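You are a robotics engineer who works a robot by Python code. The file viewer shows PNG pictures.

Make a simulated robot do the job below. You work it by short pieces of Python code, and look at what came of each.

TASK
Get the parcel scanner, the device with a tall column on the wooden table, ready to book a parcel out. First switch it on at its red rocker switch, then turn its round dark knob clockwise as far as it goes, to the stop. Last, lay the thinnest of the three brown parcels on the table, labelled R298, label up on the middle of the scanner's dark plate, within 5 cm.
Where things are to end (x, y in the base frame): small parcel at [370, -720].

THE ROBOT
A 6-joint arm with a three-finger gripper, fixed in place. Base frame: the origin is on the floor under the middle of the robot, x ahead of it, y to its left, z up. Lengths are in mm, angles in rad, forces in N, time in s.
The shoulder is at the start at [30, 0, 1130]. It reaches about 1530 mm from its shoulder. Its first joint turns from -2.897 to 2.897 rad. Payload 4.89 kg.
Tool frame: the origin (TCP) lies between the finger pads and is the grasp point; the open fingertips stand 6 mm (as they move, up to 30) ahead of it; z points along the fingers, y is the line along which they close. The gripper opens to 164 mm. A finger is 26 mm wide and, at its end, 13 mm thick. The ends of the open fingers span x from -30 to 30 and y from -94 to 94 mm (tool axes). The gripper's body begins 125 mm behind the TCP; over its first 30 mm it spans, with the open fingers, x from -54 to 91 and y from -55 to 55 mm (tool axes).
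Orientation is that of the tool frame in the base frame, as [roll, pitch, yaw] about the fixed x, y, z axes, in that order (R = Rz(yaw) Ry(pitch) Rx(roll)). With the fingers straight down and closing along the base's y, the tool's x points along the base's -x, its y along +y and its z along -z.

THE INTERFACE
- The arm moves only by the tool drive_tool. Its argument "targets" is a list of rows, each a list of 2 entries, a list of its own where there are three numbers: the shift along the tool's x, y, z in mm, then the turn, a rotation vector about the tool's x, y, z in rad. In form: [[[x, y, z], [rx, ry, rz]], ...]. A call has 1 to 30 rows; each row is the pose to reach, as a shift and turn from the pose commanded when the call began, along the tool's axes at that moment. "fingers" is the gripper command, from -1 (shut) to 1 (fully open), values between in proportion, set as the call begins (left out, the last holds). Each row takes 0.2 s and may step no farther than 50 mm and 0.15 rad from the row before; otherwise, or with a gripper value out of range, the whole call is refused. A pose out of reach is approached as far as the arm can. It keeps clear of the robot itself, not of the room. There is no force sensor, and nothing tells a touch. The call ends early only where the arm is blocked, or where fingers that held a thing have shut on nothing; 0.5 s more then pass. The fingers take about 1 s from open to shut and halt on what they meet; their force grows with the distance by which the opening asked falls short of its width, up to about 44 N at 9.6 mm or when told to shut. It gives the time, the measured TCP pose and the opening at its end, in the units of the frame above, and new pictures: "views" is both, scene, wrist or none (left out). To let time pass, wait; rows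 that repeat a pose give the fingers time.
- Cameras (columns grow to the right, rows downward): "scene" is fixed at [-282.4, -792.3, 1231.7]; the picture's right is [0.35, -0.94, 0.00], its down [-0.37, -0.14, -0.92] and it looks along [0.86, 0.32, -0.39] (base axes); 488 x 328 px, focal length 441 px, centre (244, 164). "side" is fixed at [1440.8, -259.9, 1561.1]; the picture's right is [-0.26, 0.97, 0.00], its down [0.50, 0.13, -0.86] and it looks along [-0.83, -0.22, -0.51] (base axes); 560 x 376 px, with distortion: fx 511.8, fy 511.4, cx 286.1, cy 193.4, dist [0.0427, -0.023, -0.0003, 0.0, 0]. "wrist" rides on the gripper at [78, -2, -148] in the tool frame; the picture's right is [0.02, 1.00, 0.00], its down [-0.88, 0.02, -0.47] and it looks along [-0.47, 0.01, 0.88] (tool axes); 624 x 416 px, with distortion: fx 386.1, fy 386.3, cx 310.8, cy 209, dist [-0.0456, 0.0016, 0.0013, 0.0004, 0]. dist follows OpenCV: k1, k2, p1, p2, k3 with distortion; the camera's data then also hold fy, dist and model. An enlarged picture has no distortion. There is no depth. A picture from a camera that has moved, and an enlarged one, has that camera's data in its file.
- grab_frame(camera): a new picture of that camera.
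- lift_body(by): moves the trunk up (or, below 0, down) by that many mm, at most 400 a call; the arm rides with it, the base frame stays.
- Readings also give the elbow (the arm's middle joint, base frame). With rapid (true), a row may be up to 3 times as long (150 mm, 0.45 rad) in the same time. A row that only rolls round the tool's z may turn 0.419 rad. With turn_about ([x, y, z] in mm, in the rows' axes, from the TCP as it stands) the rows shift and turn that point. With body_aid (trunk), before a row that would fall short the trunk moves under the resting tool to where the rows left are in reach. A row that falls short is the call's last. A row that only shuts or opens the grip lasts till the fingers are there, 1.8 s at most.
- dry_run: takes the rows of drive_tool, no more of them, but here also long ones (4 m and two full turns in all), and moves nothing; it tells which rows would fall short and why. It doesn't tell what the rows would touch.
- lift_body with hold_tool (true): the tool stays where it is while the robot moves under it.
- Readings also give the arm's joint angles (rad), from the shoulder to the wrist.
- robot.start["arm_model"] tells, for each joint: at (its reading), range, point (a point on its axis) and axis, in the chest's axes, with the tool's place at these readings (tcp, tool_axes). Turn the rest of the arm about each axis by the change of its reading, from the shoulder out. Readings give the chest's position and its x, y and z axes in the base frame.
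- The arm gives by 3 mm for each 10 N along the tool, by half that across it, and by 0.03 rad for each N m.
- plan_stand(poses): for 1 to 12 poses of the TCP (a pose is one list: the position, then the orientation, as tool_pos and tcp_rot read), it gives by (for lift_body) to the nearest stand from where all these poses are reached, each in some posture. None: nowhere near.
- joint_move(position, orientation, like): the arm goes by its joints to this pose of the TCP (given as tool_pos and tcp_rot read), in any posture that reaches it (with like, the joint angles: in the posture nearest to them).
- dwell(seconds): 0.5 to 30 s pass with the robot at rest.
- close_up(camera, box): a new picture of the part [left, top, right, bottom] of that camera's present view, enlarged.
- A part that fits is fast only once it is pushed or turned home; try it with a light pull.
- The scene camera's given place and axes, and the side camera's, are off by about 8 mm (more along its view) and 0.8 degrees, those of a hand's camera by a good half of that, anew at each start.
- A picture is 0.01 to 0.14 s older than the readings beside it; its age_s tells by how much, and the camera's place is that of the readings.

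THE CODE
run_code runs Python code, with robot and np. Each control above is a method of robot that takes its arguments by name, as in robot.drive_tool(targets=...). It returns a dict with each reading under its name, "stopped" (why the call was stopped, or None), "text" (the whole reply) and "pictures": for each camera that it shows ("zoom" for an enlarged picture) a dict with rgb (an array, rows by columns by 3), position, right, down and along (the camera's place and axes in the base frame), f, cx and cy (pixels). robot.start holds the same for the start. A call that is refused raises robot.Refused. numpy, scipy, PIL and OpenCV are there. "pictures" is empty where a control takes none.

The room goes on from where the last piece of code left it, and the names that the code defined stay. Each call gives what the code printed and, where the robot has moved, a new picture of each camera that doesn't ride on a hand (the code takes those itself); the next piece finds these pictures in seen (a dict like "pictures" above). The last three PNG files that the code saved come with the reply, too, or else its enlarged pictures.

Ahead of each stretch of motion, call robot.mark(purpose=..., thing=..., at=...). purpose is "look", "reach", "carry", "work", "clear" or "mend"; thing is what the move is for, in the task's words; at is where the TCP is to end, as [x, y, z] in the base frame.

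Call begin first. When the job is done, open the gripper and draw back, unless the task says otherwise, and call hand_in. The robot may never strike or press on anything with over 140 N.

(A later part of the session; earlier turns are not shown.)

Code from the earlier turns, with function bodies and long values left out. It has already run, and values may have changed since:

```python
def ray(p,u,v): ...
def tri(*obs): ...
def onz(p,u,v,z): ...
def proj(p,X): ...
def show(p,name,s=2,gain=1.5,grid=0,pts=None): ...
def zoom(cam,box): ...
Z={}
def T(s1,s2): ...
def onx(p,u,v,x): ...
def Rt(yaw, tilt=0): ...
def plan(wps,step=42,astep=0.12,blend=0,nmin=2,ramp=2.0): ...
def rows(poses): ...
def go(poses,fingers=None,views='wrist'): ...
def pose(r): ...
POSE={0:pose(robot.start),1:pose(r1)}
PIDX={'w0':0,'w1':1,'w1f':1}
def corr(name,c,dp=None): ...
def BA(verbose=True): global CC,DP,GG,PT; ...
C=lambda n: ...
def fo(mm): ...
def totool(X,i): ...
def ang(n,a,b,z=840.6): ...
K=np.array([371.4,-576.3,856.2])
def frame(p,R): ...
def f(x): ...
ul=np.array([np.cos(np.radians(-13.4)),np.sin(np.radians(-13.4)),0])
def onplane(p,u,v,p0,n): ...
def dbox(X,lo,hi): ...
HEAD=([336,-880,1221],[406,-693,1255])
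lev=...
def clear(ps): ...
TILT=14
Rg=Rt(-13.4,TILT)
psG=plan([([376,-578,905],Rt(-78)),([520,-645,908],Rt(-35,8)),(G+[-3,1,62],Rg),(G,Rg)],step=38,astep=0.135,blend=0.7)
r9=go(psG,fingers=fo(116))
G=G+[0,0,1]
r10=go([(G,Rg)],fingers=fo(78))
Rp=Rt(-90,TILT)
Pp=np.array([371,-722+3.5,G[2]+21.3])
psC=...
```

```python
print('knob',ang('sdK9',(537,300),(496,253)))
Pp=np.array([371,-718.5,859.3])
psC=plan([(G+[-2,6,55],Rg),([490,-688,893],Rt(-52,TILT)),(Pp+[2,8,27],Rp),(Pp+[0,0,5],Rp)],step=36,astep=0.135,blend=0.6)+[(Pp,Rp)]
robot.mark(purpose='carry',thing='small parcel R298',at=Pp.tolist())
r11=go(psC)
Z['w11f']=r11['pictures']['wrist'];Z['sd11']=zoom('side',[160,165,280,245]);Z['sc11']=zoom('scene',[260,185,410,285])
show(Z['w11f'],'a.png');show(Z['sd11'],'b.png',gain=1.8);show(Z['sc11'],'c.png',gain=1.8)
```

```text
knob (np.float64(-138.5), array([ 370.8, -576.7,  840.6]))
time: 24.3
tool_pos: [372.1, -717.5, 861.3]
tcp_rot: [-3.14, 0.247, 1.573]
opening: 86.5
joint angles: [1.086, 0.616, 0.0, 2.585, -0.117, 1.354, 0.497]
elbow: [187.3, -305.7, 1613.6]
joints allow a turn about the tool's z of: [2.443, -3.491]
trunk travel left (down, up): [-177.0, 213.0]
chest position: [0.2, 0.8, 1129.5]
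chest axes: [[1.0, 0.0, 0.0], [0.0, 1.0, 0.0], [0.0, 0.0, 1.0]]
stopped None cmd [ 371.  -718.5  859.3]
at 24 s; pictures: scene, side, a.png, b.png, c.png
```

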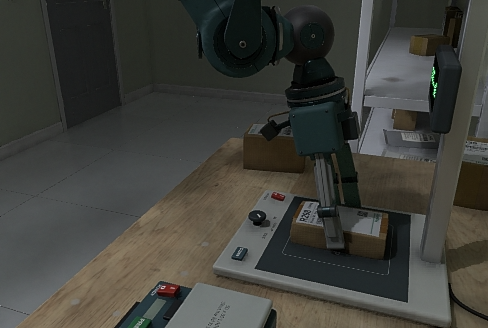

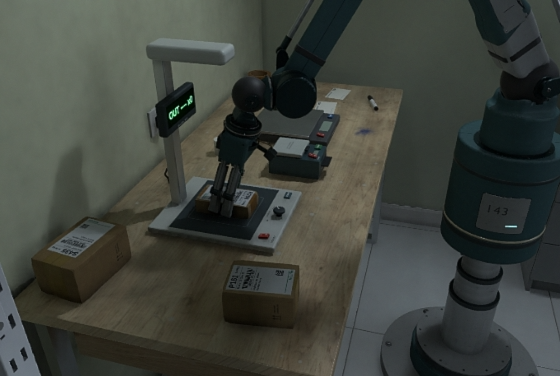

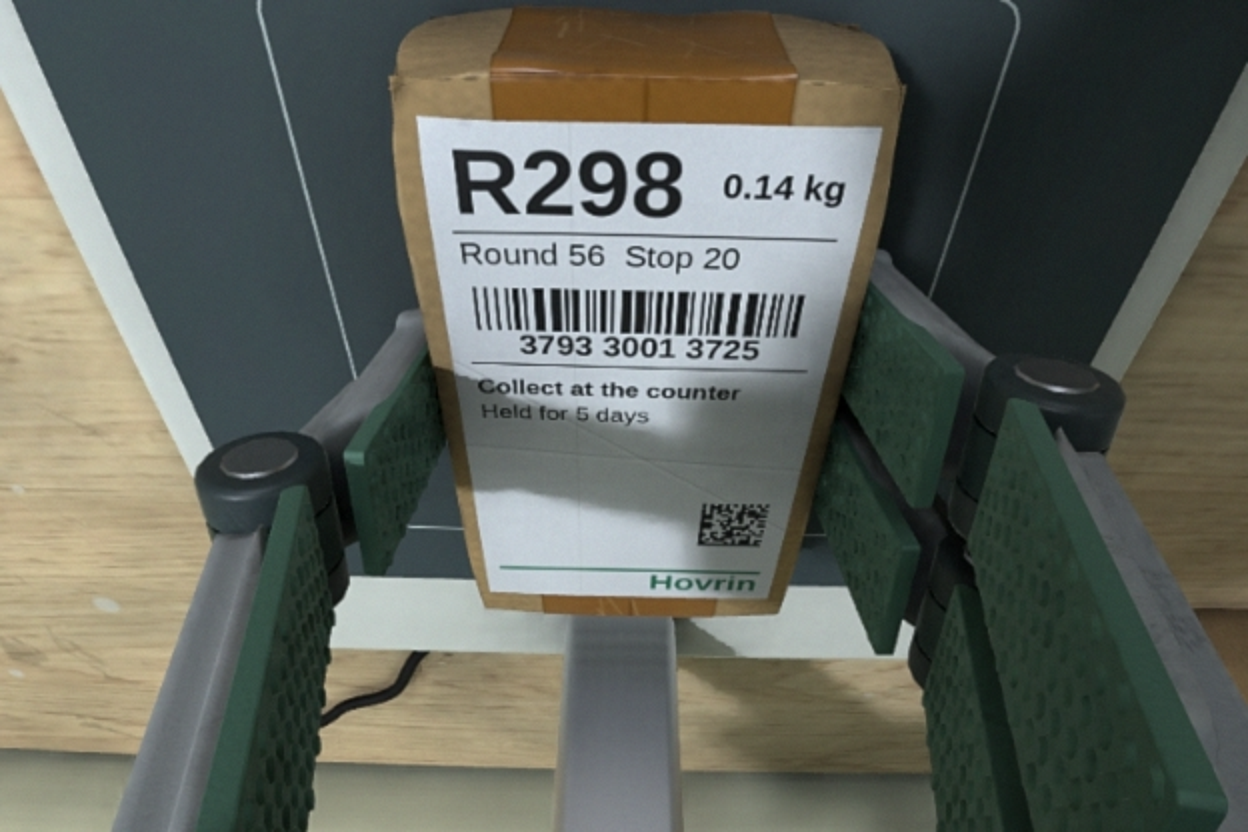

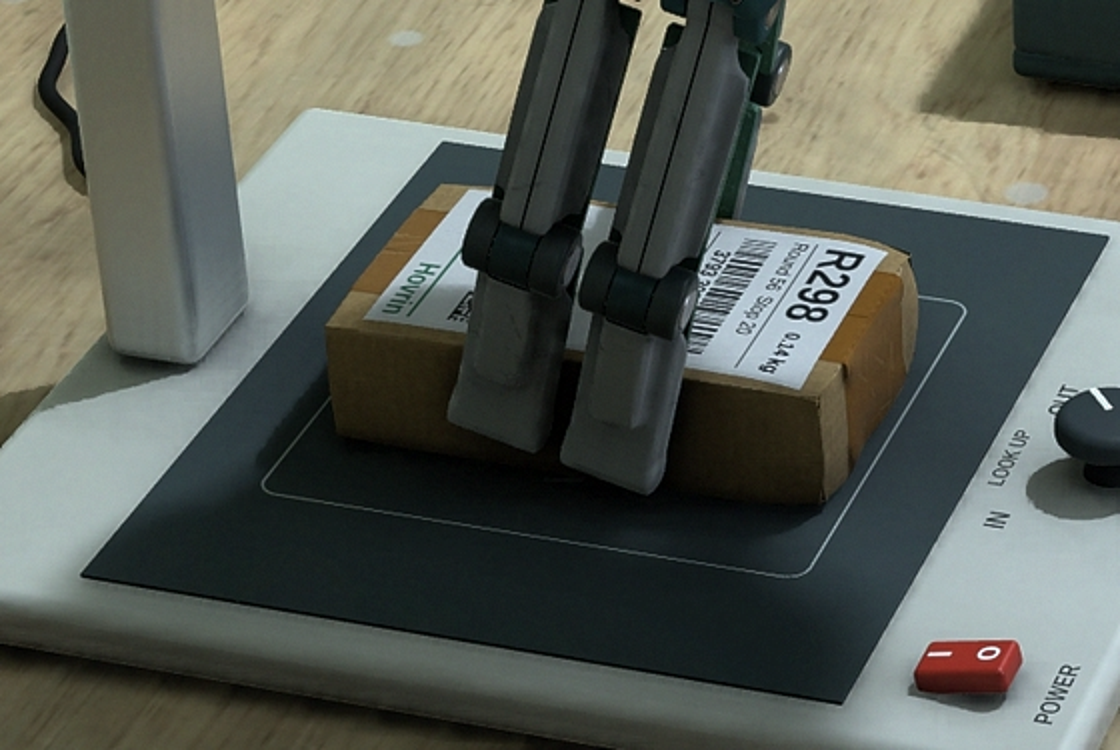

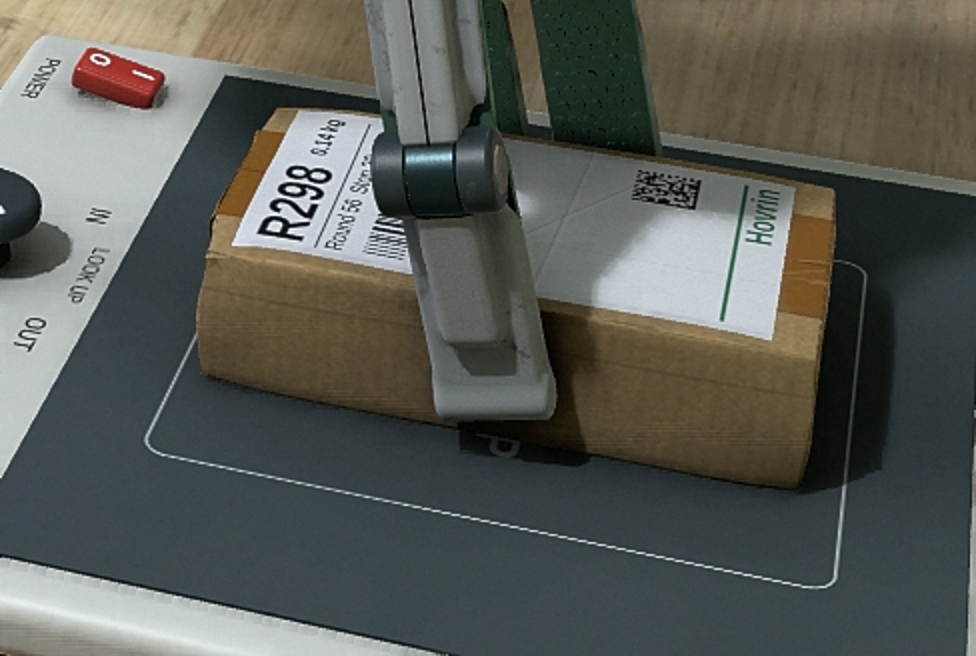

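```python
E=np.array([371,-575,1000.])
robot.mark(purpose='clear',thing='small parcel R298',at=E.tolist())
go([(Pp,Rp)],fingers=fo(120),views=None)
psE=plan([([371,-682,915],Rp),(E,Rp)],step=40,blend=0.8);clear(psE)
r12=go(psE)
POSE[12]=pose(r12);DP[12]=np.zeros(6);PIDX['w12f']=12;PIDX['w12']=12
Z['w12f']=r12['pictures']['wrist'];u,v=proj(C('w12f'),[371.4,-576.3,838])
Z['w12']=zoom('wrist',[int(u-75),int(v-50),int(u+75),int(v+50)]);Z['sd12']=zoom('side',[130,70,330,260])
show(Z['w12f'],'a.png');show(Z['w12'],'b.png');show(Z['sd12'],'c.png',gain=1.8)
```

```text
time: 25.0
tool_pos: [371.7, -719.5, 860.2]
tcp_rot: [-3.14, 0.247, 1.573]
opening: 120.3
joint angles: [1.086, 0.616, 0.0, 2.587, -0.117, 1.354, 0.497]
elbow: [188.6, -302.8, 1612.5]
joints allow a turn about the tool's z of: [2.443, -3.491]
trunk travel left (down, up): [-177.0, 213.0]
chest position: [0.2, 0.8, 1129.4]
chest axes: [[1.0, 0.0, 0.0], [0.0, 1.0, 0.0], [0.0, 0.0, 1.0]]
stopped None cmd [ 371.  -718.5  859.3]
[ 371. -713.  867.] ball 40 lever 98
[ 371. -700.  887.] ball 36 lever 109
[ 371. -680.  914.] ball 44 lever 126
[ 371. -655.  937.] ball 67 lever 147
[ 371. -628.  958.] ball 94 lever 170
[ 371. -601.  979.] ball 122 lever 194
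[ 371. -583.  994.] ball 141 lever 211
[ 371. -575. 1000.] ball 150 lever 219
time: 27.1
tool_pos: [372.1, -574.8, 999.7]
tcp_rot: [-3.138, 0.249, 1.573]
opening: 120.3
joint angles: [0.974, 0.258, 0.0, 2.433, -0.141, 1.367, 0.609]
elbow: [113.6, -121.9, 1700.6]
joints allow a turn about the tool's z of: [2.269, -3.491]
trunk travel left (down, up): [-177.0, 213.0]
chest position: [0.3, 0.6, 1129.4]
chest axes: [[1.0, 0.0, -0.0001], [0.0, 1.0, 0.0002], [0.0001, -0.0002, 1.0]]
stopped None cmd [ 371. -575. 1000.]
at 27 s; pictures: scene, side, a.png, b.png, c.png
```

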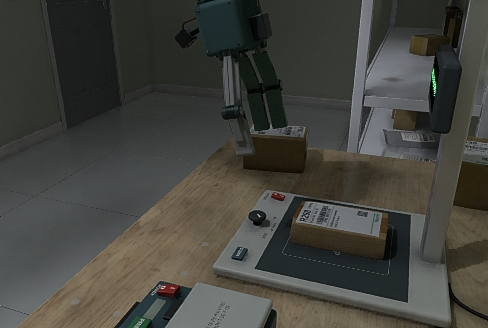

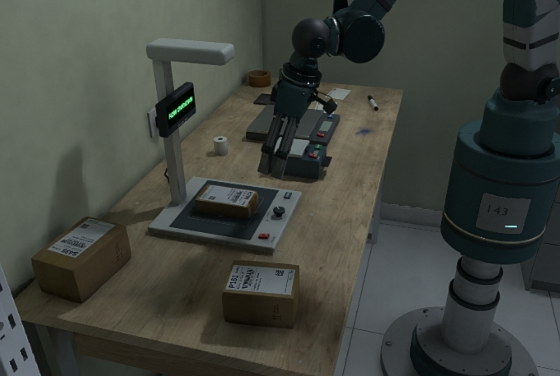

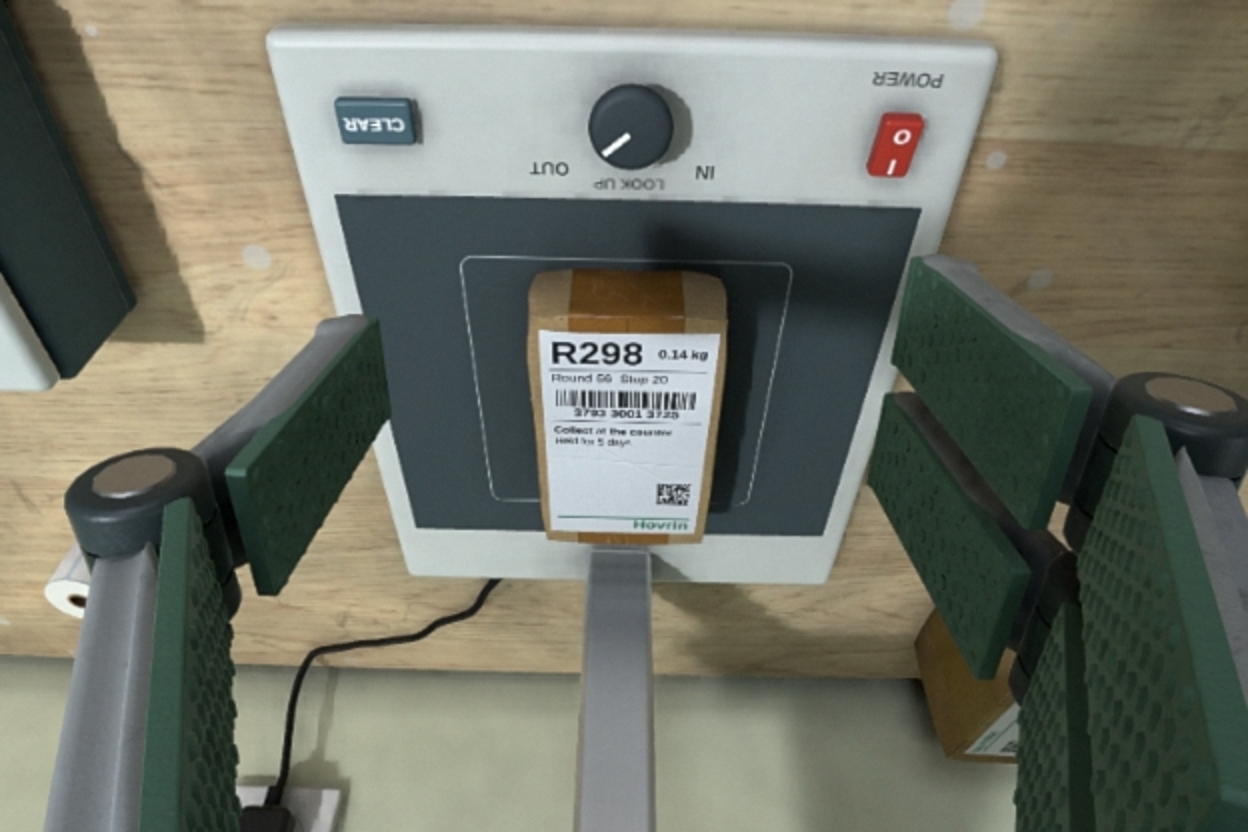

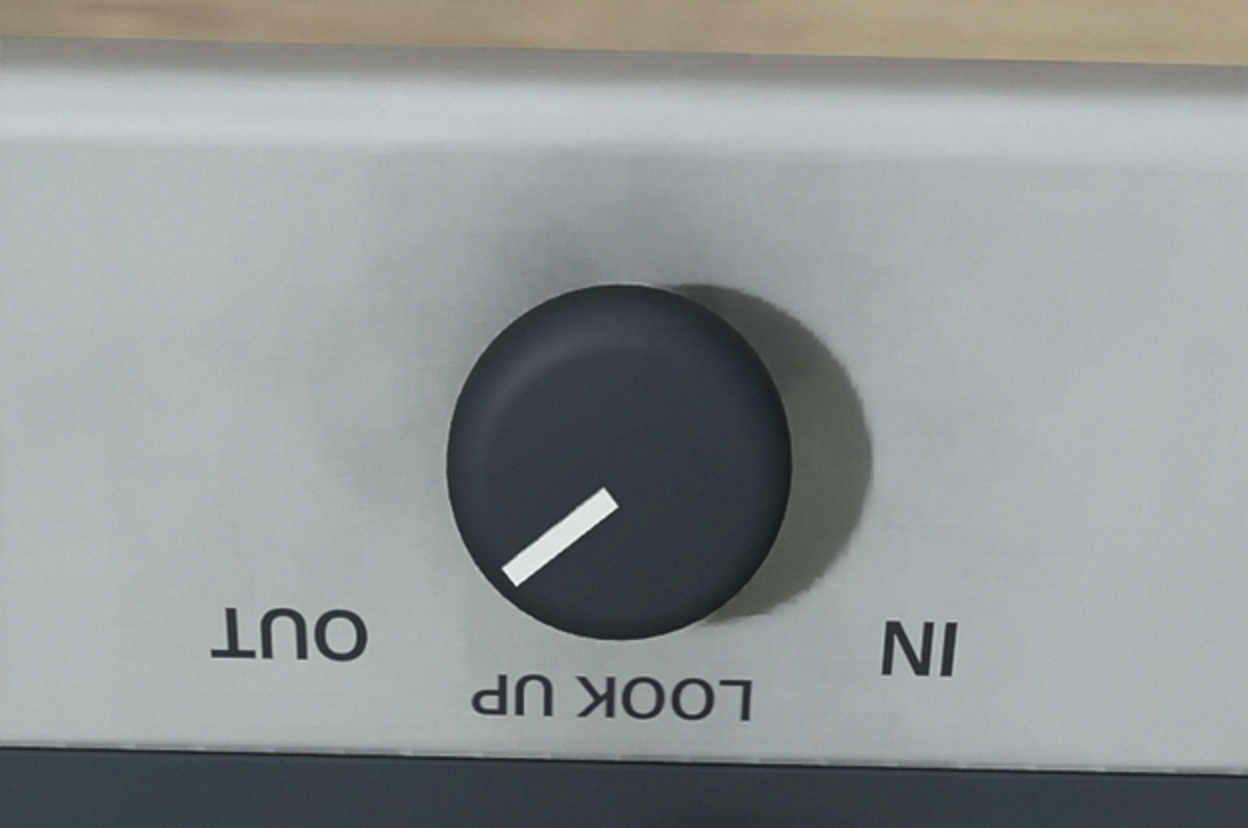

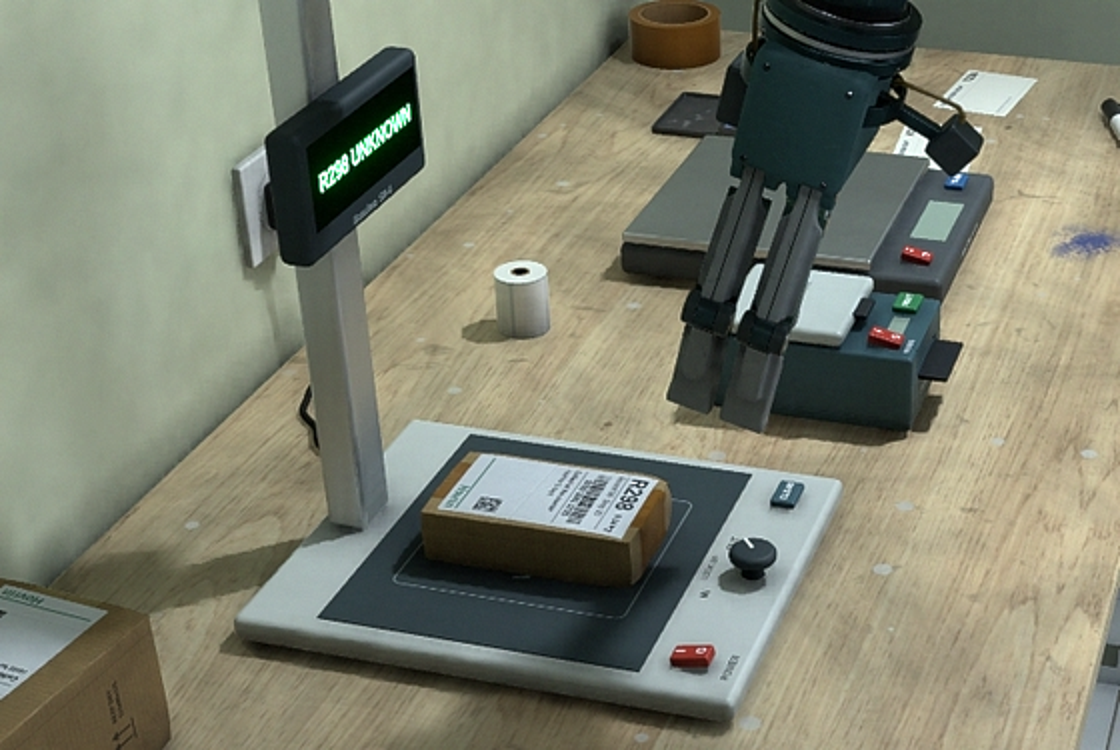

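```python
print('knob',ang('w12',(611,497),(509,577)))
cs=[tri((C('w12f'),a[0]/2,a[1]/2),(C('sd12'),b[0]/2,b[1]/2)) for a,b in [((539,331),(650,479)),((720,334),(619,540)),((698,535),(437,509)),((553,531),(477,454))]]
print(cs,np.mean([c[0] for c in cs],0))
show(zoom('side',[150,78,222,138]),'a.png',gain=1.2)
```

```text
knob (np.float64(-140.7), array([ 370.1, -582.4,  840.6]))
[(array([ 334.5, -659.7,  858.9]), [0.3, 0.3]), (array([ 410.4, -657. ,  858.3]), [2.0, 2.0]), (array([ 412.1, -783.8,  862.2]), [2.0, 2.0]), (array([ 335.6, -787. ,  860.2]), [0.8, 0.8])] [ 373.15  -721.875  859.9  ]
at 27 s; pictures: a.png
```

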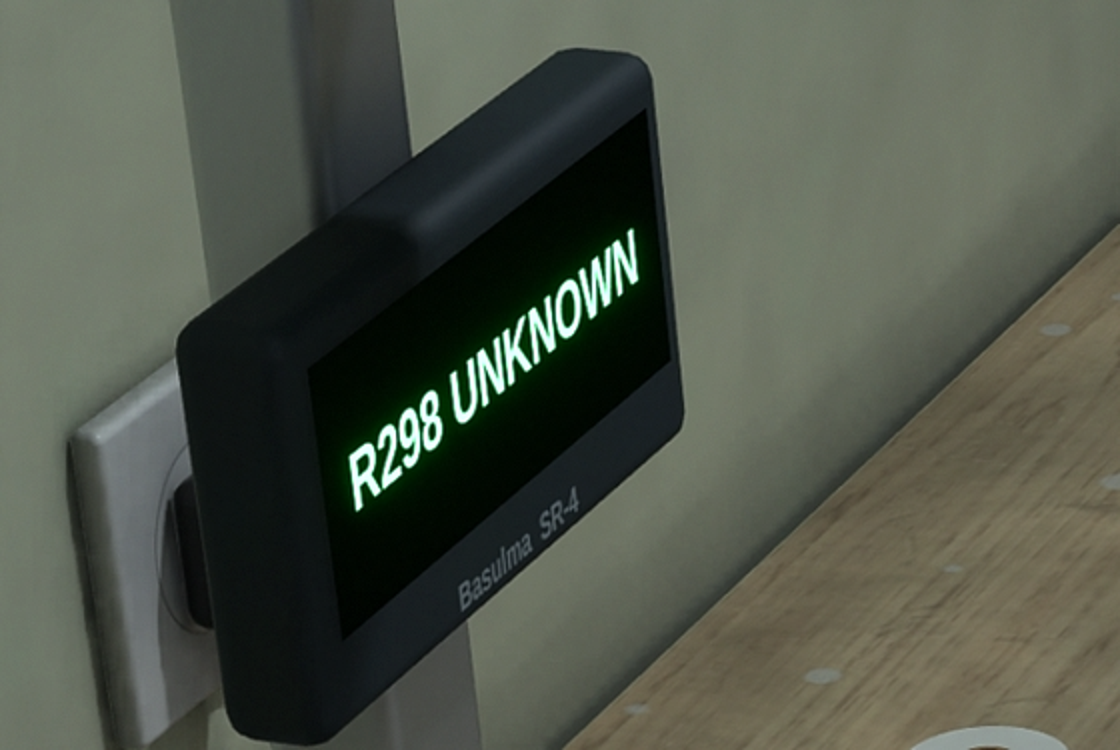

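Request:
hand_in()

```text
Handed in.
```

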